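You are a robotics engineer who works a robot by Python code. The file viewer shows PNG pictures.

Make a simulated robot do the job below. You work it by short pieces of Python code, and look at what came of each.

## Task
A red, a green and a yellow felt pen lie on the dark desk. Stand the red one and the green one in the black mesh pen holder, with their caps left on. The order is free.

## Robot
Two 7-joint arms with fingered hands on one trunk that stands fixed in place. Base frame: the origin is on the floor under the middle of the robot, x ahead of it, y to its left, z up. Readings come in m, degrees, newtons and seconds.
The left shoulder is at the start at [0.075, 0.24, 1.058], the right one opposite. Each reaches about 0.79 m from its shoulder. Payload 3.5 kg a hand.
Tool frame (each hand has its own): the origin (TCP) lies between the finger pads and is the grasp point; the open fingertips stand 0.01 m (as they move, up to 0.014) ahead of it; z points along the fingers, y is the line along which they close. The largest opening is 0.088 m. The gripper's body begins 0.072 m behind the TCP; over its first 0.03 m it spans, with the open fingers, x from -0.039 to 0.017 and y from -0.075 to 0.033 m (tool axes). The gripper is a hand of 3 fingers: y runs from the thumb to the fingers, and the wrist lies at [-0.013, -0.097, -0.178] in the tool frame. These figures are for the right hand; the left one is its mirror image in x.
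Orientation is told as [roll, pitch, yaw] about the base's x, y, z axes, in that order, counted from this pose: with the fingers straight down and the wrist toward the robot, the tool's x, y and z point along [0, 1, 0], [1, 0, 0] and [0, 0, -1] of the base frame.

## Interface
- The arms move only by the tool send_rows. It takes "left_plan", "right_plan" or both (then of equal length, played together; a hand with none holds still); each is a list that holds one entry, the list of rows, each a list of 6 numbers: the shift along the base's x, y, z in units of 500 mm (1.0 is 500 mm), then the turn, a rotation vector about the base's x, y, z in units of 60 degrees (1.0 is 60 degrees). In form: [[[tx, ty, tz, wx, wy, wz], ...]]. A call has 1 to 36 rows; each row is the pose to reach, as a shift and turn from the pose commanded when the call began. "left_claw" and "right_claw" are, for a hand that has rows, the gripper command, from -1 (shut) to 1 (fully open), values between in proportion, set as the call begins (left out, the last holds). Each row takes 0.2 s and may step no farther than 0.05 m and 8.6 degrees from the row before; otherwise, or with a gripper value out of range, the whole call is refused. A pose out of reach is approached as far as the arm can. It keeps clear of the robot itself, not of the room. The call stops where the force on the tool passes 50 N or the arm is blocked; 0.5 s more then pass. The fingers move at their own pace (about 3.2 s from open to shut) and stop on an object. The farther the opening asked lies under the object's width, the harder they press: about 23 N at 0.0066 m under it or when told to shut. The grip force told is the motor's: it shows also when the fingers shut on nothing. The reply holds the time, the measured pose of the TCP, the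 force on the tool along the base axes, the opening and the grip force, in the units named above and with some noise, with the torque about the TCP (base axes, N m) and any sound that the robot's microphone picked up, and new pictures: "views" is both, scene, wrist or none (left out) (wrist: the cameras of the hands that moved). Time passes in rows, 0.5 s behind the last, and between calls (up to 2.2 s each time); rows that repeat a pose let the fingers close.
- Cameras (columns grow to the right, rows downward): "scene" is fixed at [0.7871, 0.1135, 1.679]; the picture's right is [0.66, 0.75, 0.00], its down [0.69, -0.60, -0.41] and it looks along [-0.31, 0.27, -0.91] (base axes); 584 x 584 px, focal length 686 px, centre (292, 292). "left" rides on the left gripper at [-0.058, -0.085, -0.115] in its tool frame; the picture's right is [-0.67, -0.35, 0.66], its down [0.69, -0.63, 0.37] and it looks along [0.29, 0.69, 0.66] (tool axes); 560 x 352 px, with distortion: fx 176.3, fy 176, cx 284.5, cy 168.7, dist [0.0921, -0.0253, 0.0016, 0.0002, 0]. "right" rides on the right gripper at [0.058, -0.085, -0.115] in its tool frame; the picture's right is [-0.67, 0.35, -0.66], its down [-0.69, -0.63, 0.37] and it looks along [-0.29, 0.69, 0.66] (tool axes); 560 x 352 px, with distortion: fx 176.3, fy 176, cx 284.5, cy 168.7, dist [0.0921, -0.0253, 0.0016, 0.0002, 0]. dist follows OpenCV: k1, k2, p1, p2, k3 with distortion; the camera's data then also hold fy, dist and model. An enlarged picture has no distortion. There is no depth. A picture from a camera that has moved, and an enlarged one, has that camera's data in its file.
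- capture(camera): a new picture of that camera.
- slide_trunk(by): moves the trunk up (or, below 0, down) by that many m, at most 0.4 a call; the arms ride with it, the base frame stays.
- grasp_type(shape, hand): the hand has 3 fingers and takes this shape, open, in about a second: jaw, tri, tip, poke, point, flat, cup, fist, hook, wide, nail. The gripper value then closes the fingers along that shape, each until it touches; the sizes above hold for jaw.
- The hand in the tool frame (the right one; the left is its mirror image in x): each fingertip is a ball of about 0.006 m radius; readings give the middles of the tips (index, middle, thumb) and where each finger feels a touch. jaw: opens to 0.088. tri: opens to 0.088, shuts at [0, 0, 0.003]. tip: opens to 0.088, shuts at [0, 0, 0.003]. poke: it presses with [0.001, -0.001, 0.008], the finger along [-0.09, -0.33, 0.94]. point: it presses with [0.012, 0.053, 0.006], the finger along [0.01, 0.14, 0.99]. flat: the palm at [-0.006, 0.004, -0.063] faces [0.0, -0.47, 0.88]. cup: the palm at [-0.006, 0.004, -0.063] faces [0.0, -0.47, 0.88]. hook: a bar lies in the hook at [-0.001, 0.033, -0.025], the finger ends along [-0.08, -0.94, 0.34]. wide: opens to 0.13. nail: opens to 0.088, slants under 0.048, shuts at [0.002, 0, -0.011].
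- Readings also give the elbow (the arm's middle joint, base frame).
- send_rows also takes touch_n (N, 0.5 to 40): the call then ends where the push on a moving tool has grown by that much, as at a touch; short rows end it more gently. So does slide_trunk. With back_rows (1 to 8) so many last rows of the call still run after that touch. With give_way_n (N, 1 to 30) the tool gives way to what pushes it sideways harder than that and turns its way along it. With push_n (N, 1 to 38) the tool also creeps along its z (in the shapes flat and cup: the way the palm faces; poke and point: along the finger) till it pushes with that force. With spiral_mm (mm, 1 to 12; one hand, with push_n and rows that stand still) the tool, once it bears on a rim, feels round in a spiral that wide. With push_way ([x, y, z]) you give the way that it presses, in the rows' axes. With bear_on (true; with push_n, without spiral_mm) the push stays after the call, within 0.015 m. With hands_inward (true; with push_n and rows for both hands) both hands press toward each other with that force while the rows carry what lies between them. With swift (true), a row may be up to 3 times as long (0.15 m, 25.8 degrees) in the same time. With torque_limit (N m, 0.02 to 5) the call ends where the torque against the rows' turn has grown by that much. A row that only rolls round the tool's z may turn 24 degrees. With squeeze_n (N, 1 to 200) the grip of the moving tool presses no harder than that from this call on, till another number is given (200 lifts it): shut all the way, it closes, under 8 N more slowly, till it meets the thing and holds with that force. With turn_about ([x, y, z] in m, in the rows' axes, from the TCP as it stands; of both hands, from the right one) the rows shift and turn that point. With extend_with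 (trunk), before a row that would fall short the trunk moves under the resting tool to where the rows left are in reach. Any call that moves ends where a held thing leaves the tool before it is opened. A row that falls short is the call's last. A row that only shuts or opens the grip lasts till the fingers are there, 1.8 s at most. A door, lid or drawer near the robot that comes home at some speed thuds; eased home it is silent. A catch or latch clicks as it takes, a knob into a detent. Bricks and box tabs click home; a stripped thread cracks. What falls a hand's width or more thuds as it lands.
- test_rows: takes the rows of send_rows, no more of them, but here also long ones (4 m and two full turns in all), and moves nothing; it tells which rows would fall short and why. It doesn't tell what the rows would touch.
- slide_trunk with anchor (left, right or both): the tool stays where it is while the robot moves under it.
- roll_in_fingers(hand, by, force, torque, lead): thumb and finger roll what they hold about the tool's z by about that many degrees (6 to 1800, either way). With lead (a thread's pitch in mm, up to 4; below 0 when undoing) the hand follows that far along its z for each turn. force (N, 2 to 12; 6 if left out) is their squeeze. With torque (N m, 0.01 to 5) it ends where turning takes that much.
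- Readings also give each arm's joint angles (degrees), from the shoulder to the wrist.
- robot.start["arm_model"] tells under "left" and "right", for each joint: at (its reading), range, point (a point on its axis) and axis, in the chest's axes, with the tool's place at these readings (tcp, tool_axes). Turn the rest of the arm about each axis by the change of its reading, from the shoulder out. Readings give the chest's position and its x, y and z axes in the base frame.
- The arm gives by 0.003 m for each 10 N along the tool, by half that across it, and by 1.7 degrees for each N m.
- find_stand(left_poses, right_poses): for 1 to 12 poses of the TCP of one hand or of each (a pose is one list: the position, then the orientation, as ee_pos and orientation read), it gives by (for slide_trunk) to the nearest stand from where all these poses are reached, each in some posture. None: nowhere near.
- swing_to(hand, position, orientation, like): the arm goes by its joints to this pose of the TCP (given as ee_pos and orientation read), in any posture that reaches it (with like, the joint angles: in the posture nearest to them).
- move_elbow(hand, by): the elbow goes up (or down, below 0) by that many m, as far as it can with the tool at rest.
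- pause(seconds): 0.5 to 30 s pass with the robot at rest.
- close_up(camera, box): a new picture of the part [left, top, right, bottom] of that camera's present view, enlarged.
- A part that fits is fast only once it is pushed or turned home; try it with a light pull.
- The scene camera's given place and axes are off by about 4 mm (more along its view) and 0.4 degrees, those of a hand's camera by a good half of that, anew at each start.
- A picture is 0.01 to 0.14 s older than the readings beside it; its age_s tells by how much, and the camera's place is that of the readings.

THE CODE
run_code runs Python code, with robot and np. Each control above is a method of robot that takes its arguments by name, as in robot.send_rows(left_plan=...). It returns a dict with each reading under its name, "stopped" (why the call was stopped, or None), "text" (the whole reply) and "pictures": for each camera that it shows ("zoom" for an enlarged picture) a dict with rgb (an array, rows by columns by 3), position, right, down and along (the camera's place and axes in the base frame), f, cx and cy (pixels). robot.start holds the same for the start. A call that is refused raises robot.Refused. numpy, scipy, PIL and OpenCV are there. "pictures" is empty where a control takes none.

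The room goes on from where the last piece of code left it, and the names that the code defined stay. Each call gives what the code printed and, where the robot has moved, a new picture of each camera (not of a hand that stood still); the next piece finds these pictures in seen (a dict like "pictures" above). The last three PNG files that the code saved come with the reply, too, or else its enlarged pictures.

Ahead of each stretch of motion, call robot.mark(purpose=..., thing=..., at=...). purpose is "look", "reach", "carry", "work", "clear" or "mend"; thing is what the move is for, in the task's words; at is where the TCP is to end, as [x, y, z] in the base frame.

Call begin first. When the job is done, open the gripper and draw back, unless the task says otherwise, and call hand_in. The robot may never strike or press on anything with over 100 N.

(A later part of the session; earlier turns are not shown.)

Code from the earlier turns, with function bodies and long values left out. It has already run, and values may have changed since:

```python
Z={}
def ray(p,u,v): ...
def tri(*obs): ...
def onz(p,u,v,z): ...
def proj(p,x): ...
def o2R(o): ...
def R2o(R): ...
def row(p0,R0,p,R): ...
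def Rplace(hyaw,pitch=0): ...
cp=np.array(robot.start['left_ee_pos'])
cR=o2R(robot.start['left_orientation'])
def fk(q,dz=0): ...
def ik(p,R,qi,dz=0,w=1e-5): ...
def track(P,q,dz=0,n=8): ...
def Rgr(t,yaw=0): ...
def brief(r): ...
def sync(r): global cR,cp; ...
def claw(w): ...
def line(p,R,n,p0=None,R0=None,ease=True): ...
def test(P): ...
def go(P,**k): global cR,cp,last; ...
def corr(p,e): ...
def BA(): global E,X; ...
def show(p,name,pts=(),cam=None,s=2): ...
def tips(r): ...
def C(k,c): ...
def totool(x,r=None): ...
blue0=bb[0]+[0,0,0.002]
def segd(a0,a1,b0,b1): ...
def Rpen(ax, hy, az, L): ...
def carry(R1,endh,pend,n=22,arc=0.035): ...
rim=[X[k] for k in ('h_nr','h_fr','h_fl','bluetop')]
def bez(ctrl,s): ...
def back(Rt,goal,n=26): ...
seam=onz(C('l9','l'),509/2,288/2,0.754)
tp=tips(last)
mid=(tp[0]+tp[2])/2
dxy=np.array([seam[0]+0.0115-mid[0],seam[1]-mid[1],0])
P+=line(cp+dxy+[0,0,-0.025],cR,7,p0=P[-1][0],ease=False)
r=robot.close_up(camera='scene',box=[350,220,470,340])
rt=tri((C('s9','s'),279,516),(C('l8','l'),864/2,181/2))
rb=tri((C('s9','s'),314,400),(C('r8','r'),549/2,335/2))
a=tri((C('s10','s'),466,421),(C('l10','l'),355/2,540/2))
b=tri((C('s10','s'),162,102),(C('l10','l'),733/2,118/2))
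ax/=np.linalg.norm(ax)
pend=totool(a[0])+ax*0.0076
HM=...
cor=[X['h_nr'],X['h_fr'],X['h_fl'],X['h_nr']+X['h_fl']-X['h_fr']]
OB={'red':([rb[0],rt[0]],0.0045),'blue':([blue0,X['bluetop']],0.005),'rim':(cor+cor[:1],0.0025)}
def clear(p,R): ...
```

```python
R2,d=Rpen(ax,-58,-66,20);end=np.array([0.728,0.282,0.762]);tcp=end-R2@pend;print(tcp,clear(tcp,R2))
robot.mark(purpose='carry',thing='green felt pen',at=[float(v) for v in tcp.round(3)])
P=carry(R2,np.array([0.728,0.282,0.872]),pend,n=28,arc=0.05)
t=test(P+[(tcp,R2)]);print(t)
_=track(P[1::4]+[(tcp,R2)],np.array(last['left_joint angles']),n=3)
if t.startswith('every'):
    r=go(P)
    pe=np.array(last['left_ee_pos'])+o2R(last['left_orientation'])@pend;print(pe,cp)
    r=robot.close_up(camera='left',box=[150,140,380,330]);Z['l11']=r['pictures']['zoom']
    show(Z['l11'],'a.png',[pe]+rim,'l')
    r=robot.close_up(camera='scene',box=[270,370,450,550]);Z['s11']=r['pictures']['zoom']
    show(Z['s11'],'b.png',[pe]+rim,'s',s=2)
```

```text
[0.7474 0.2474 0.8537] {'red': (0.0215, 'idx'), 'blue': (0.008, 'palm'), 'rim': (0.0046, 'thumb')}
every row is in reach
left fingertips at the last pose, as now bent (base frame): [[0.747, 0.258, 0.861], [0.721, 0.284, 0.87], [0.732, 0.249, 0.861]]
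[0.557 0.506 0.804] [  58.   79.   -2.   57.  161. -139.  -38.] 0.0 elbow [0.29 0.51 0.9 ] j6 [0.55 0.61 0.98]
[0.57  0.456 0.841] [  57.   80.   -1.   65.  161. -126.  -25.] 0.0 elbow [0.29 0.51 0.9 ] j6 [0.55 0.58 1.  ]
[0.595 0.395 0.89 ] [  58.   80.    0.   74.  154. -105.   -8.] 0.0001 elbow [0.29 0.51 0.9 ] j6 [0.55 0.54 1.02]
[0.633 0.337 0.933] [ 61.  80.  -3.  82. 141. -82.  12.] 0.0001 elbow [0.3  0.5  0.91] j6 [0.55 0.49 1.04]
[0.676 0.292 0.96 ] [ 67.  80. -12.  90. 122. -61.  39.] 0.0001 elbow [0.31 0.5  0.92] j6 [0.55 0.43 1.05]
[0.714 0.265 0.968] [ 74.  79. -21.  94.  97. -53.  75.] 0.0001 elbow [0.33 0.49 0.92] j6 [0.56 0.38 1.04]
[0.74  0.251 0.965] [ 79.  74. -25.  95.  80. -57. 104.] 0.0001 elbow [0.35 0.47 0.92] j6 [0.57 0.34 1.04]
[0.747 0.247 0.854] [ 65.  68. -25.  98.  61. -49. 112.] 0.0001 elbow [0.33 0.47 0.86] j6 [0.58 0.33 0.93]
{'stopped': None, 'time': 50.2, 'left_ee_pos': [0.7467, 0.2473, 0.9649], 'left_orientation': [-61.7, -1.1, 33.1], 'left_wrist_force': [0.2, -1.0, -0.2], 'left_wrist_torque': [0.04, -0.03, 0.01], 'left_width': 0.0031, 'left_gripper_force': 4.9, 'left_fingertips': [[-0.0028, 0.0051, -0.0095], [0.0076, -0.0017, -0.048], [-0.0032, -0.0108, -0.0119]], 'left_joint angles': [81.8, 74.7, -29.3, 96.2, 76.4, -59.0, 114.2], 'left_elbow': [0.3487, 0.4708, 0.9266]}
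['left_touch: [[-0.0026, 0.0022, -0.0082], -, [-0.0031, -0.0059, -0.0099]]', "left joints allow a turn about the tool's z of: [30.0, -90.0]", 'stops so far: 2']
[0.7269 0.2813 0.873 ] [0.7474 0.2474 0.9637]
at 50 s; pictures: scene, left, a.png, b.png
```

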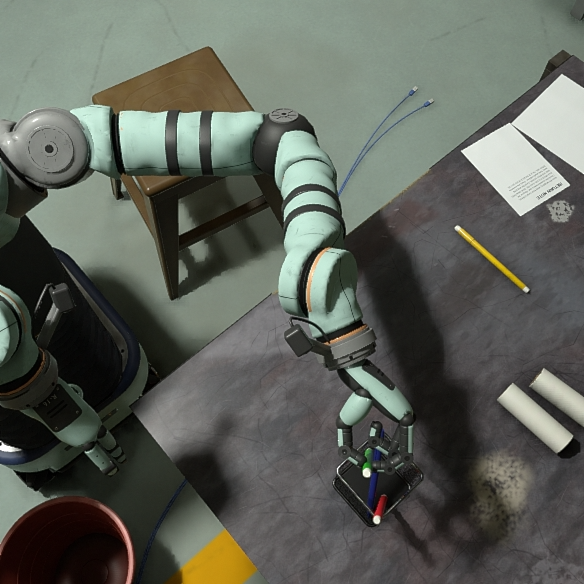

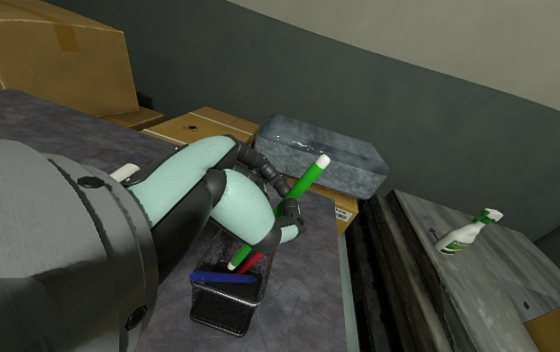

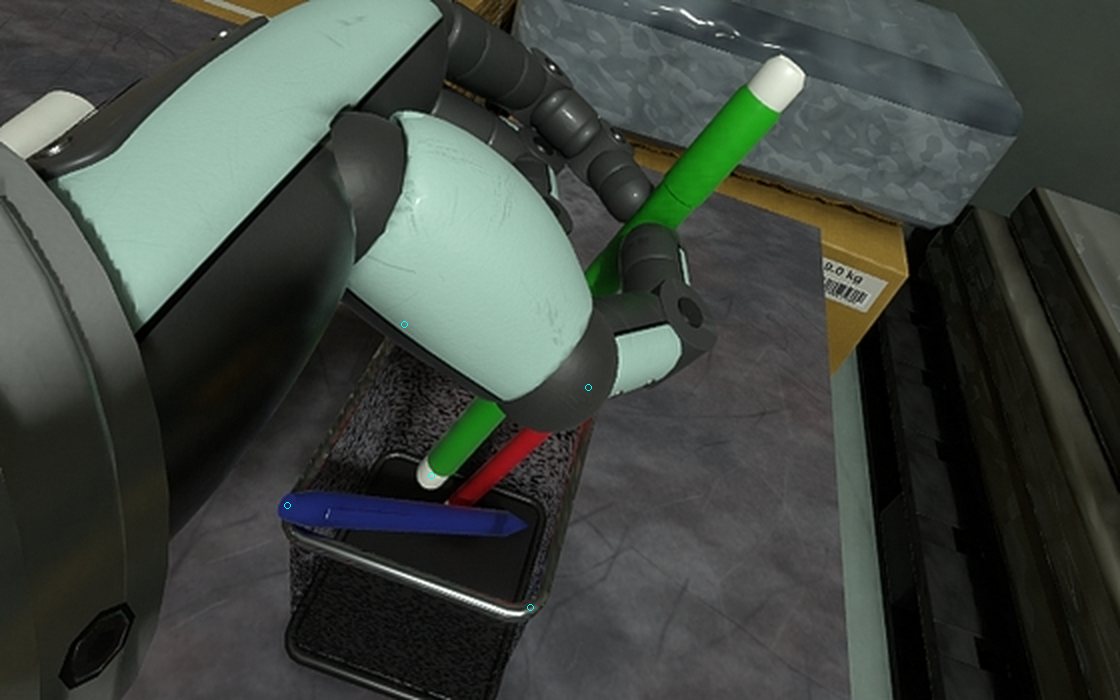

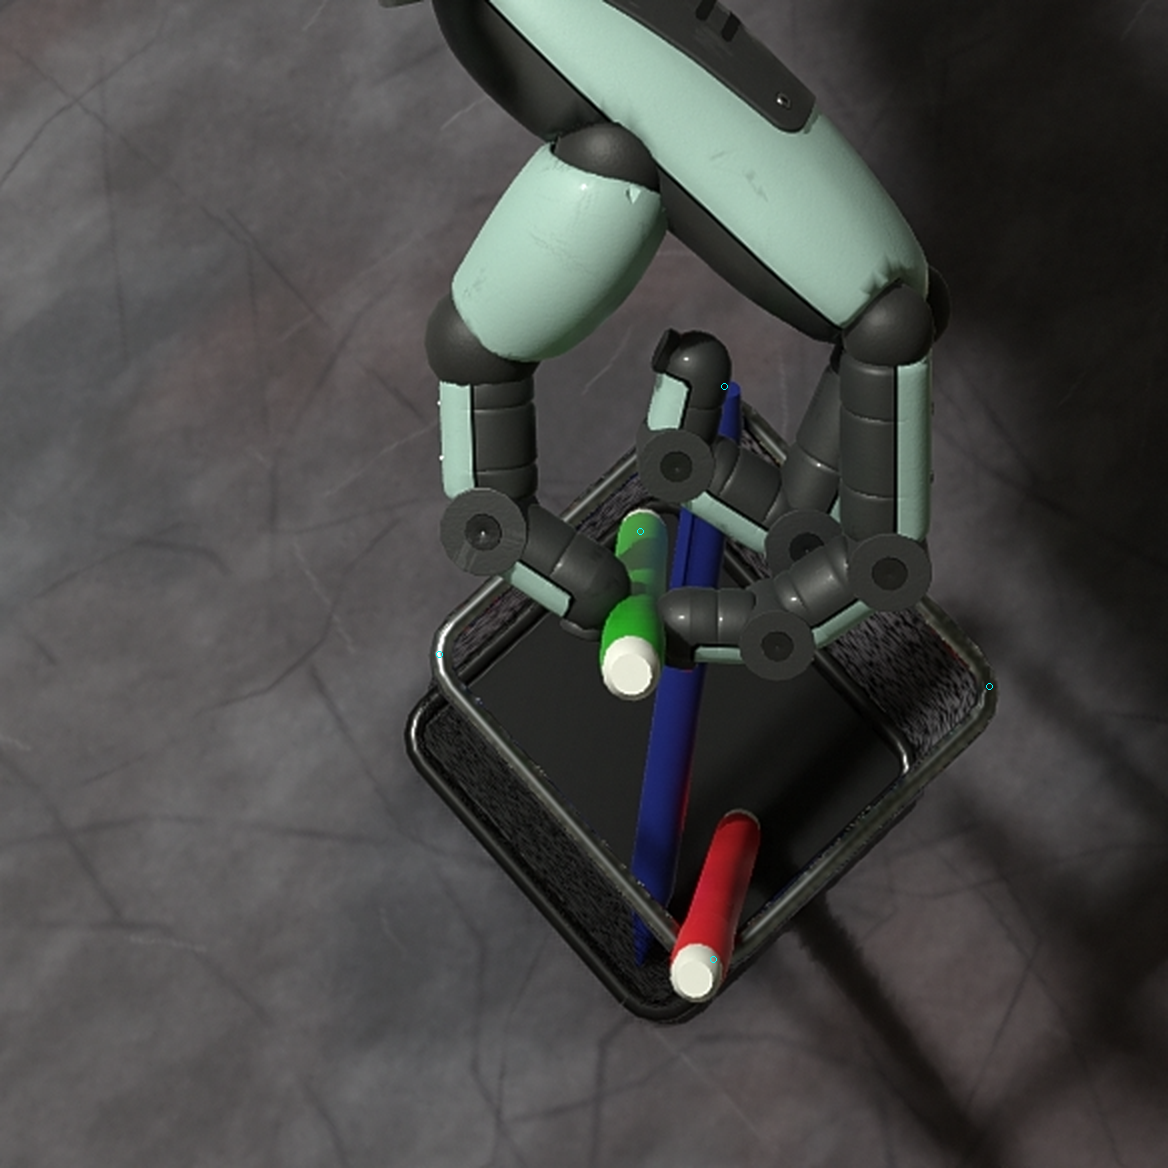

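```python
r=go(line(cp+[0.0005,0.0005,-0.111],cR,17,ease=False),touch_n=2.0)
print(cp,np.array(last['left_ee_pos'])+o2R(last['left_orientation'])@pend)
r=robot.close_up(camera='left',box=[150,140,380,330]);Z['l12']=r['pictures']['zoom']
show(Z['l12'],'a.png',rim,'l')
r=robot.close_up(camera='scene',box=[270,370,450,550]);show(r['pictures']['zoom'],'b.png',rim,'s',s=1)
r=robot.close_up(camera='right',box=[160,0,280,75]);show(r['pictures']['zoom'],'c.png')
```

```text
{'stopped': None, 'time': 55.1, 'left_ee_pos': [0.7466, 0.2483, 0.8523], 'left_orientation': [-61.5, -1.2, 33.0], 'left_wrist_force': [0.4, -0.2, -0.1], 'left_wrist_torque': [0.0, 0.0, 0.01], 'left_width': 0.0031, 'left_gripper_force': 5.1, 'left_fingertips': [[-0.0028, 0.0051, -0.0095], [0.0076, -0.0017, -0.048], [-0.0032, -0.0108, -0.0119]], 'left_joint angles': [66.6, 70.7, -28.2, 98.8, 60.0, -47.0, 115.7], 'left_elbow': [0.3313, 0.4768, 0.8705]}
['left_touch: [[-0.0025, 0.0018, -0.0088], -, [-0.0027, -0.0061, -0.0097]]', "left joints allow a turn about the tool's z of: [130.0, -100.0]", 'stops so far: 2']
[0.7479 0.2479 0.8527] [0.7269 0.2827 0.7605]
at 55 s; pictures: scene, left, a.png, b.png, c.png
```

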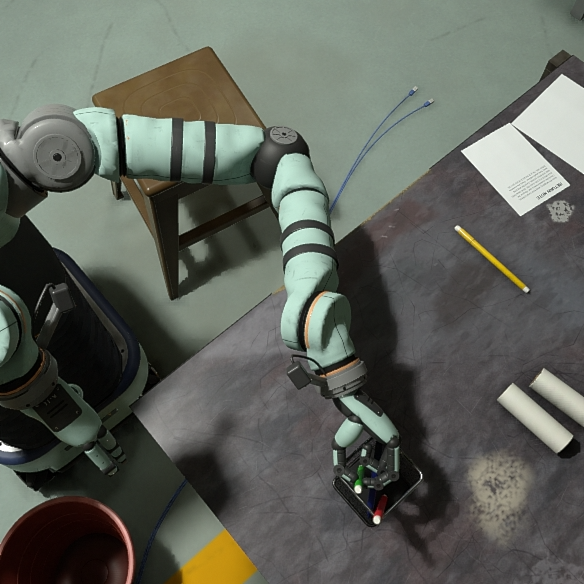

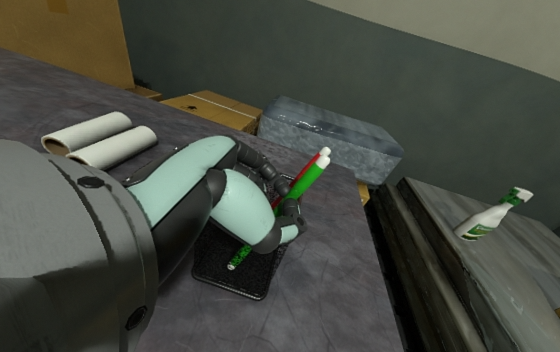

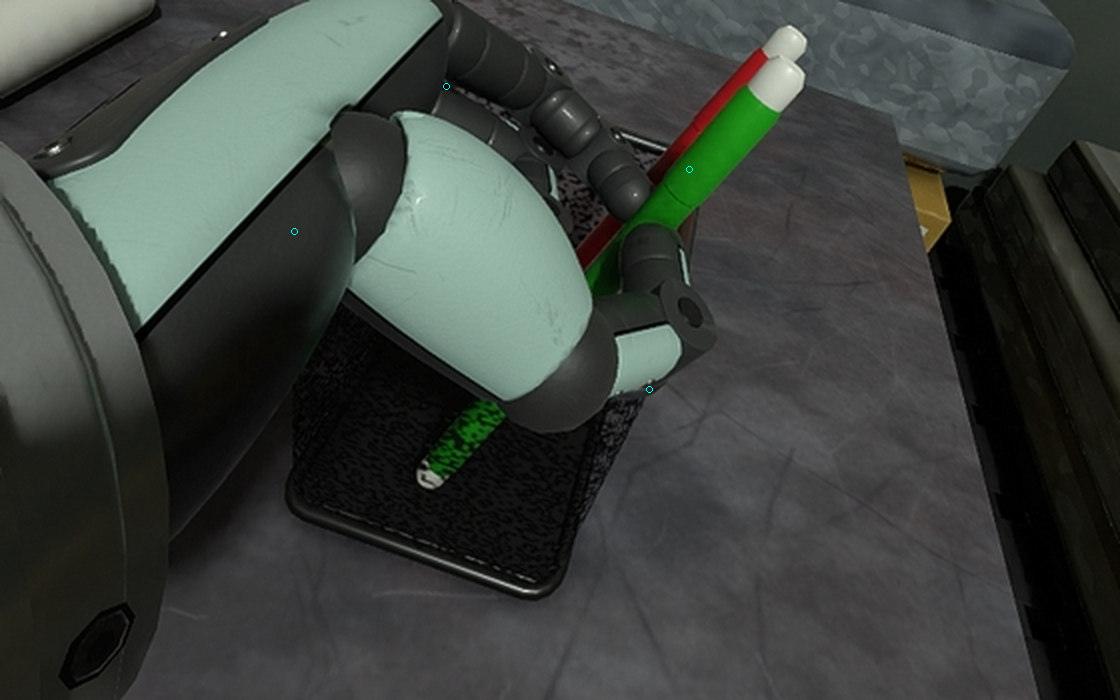

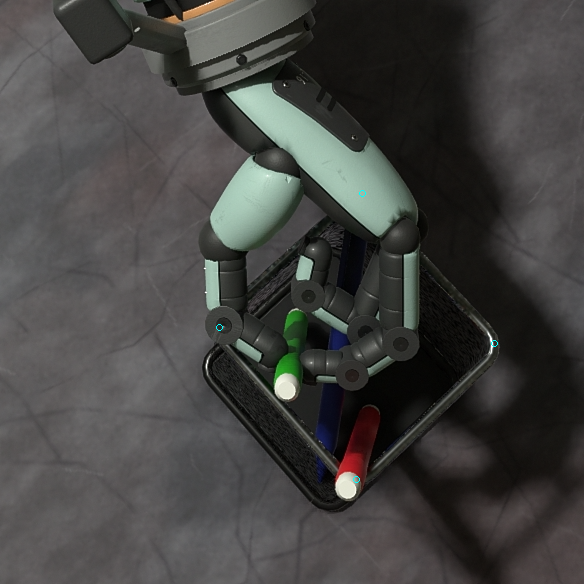

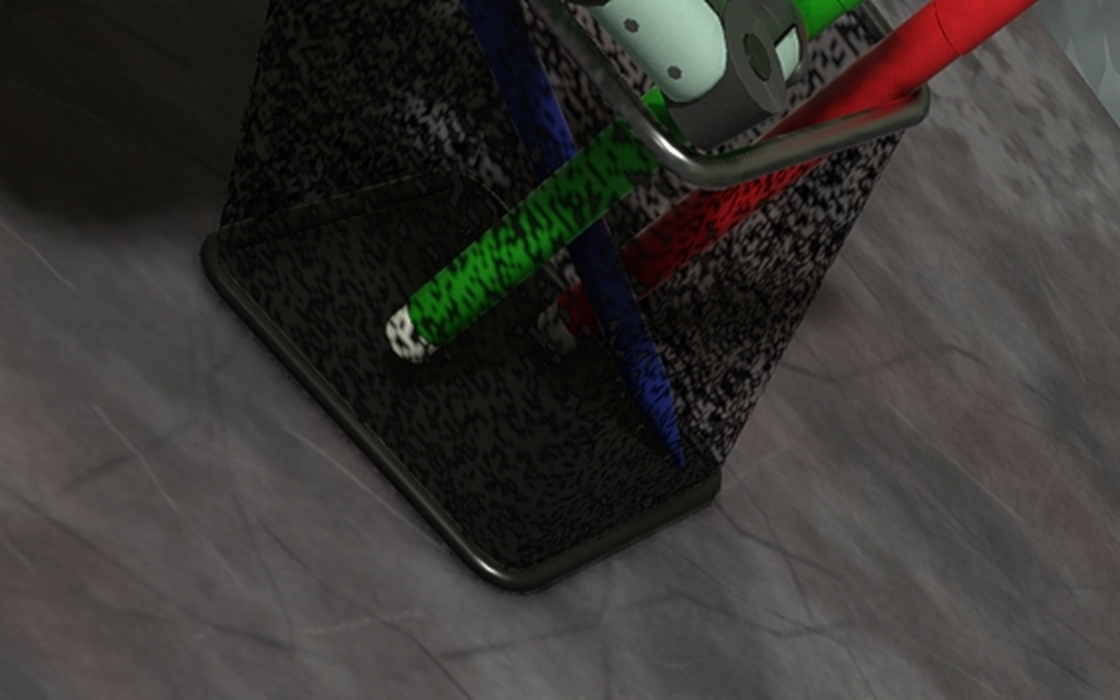

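```python
robot.mark(purpose='clear',thing='green felt pen',at=[0.65,0.36,0.98])
r=go([(cp,cR)]*3,left_claw=claw(0.019))
r=robot.close_up(camera='left',box=[150,140,380,330]);Z['l13']=r['pictures']['zoom']
show(Z['l13'],'a.png',rim,'l')
r=robot.close_up(camera='scene',box=[270,370,450,550]);show(r['pictures']['zoom'],'b.png',rim,'s',s=1)
r=robot.close_up(camera='right',box=[160,0,280,75]);show(r['pictures']['zoom'],'c.png')
```

```text
{'stopped': None, 'time': 56.7, 'left_ee_pos': [0.7465, 0.2486, 0.853], 'left_orientation': [-61.5, -1.1, 33.0], 'left_wrist_force': [0.9, -0.3, 0.3], 'left_wrist_torque': [0.05, -0.02, 0.02], 'left_width': 0.0186, 'left_gripper_force': 0.1, 'left_fingertips': [[-0.0016, 0.0168, -0.0097], [0.008, -0.0031, -0.0399], [-0.0015, -0.0165, -0.0117]], 'left_joint angles': [66.6, 70.6, -28.2, 98.9, 60.0, -47.0, 115.8], 'left_elbow': [0.3305, 0.4754, 0.8662]}
['left_mean force: [0.3, -0.09, 0.0]', "left joints allow a turn about the tool's z of: [130.0, -100.0]", 'stops so far: 2']
at 57 s; pictures: scene, left, a.png, b.png, c.png
```

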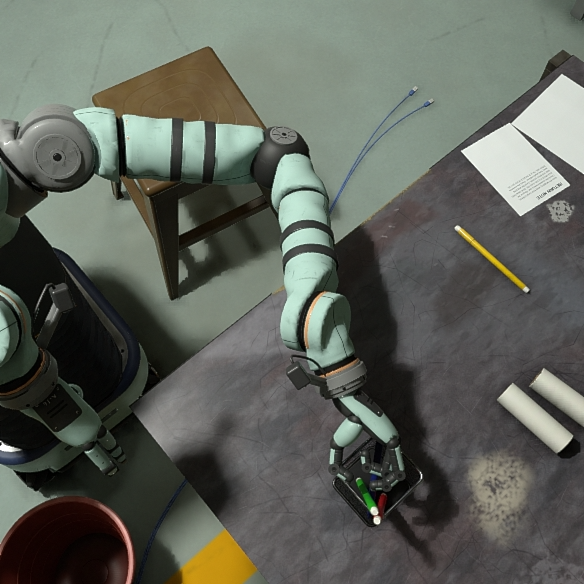

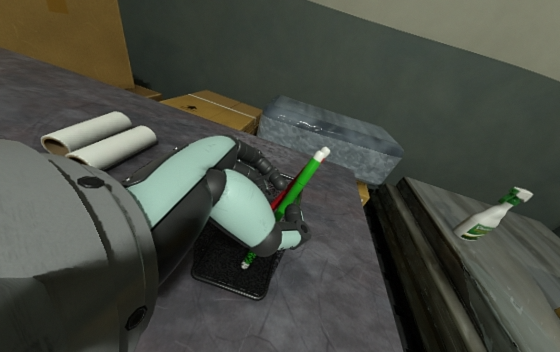

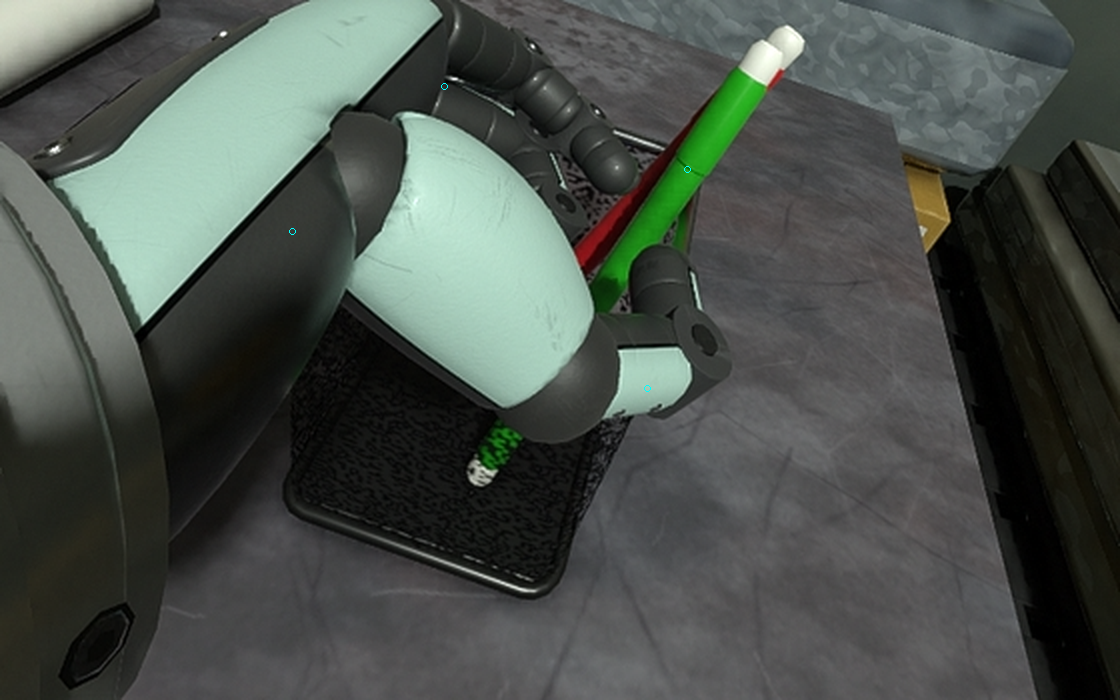

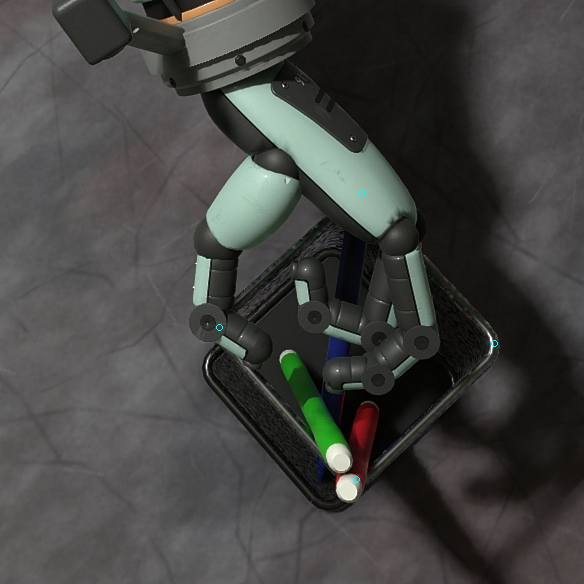

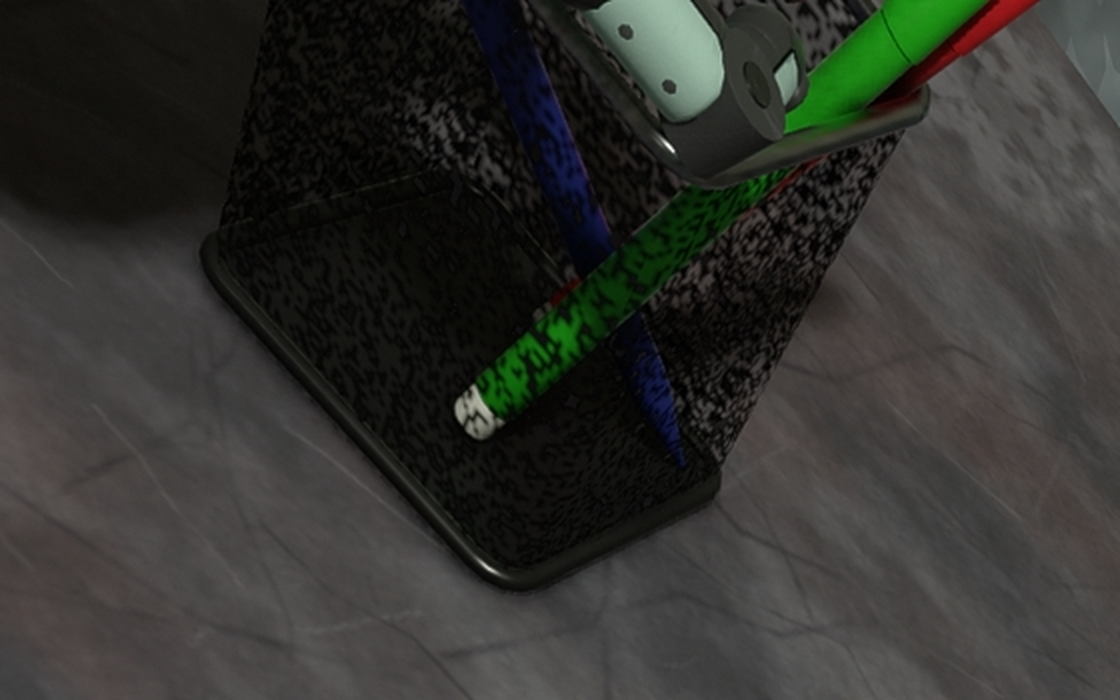

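```python
goal=np.array([0.64,0.35,0.97])
robot.mark(purpose='clear',thing='green felt pen',at=[float(v) for v in goal])
ctrl=[cp,cp+[-0.02,0.025,0.10],goal]
P=[(bez(ctrl,min(1,0.5*s+0.5*(3*s*s-2*s**3))),cR) for s in np.linspace(0,1,13)[1:]]
t=test(P);print(t)
if t.startswith('every'):
    r=go(P,left_claw=1)
    r=robot.close_up(camera='scene',box=[320,415,440,535]);Z['s14']=r['pictures']['zoom'];show(Z['s14'],'a.png',rim,'s',s=1)
    r=robot.close_up(camera='right',box=[160,0,280,75]);Z['r14']=r['pictures']['zoom'];show(r['pictures']['zoom'],'c.png')
```

```text
every row is in reach
left fingertips at the last pose, as now bent (base frame): [[0.648, 0.365, 0.976], [0.615, 0.381, 0.982], [0.62, 0.349, 0.977]]
{'stopped': None, 'time': 60.2, 'left_ee_pos': [0.6383, 0.3485, 0.9705], 'left_orientation': [-61.7, -1.1, 32.6], 'left_wrist_force': [1.1, 0.3, 0.1], 'left_wrist_torque': [0.01, -0.02, 0.02], 'left_width': 0.082, 'left_gripper_force': 0.0, 'left_fingertips': [[0.0008, 0.0479, 0.002], [0.008, -0.0031, -0.0399], [-0.0003, -0.0498, 0.0013]], 'left_joint angles': [51.8, 120.0, -25.0, 109.5, 108.3, -17.8, 88.9], 'left_elbow': [0.1847, 0.5081, 1.0629]}
["left joints allow a turn about the tool's z of: [10.0, -70.0]", 'stops so far: 2']
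at 61 s; pictures: scene, left, a.png, c.png
```

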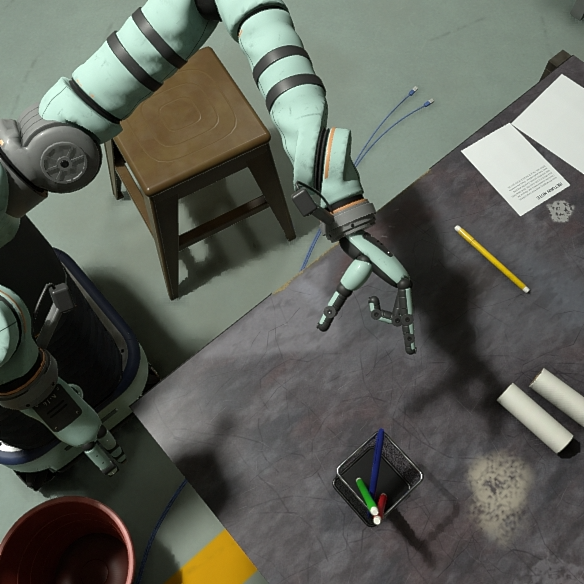

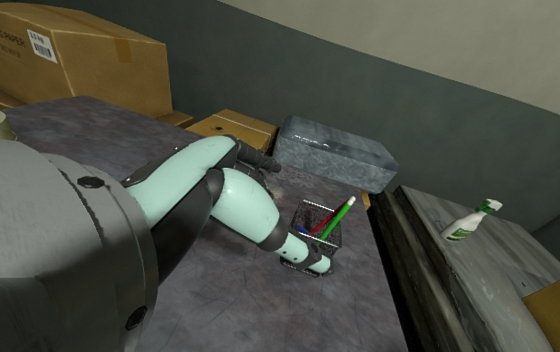

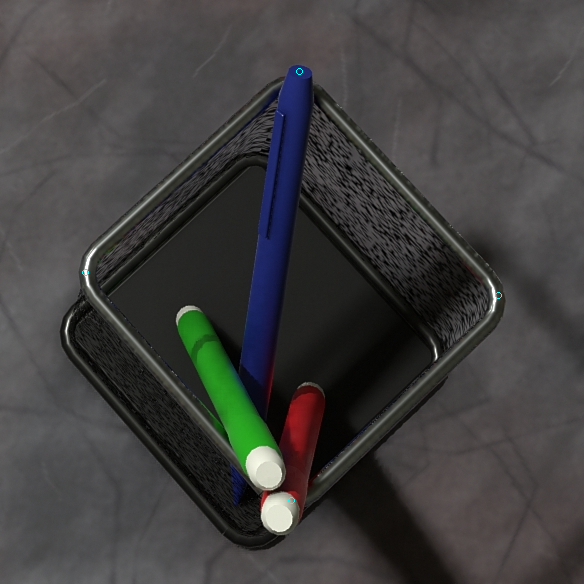

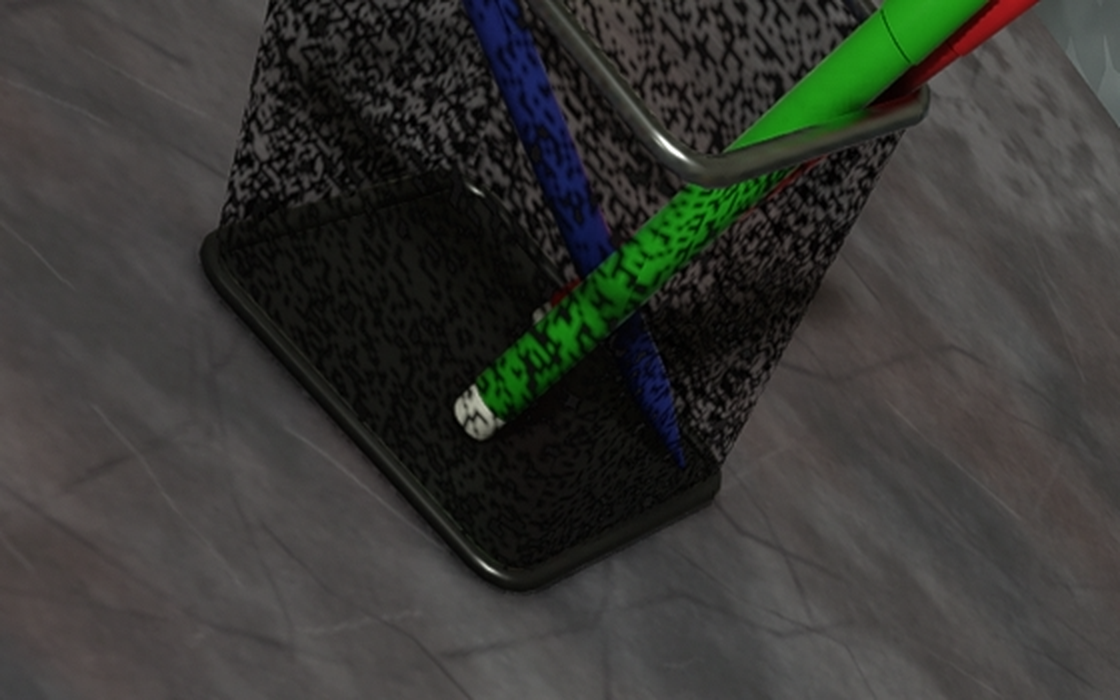

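Request:
hand_in()

```text
Handed in.
```

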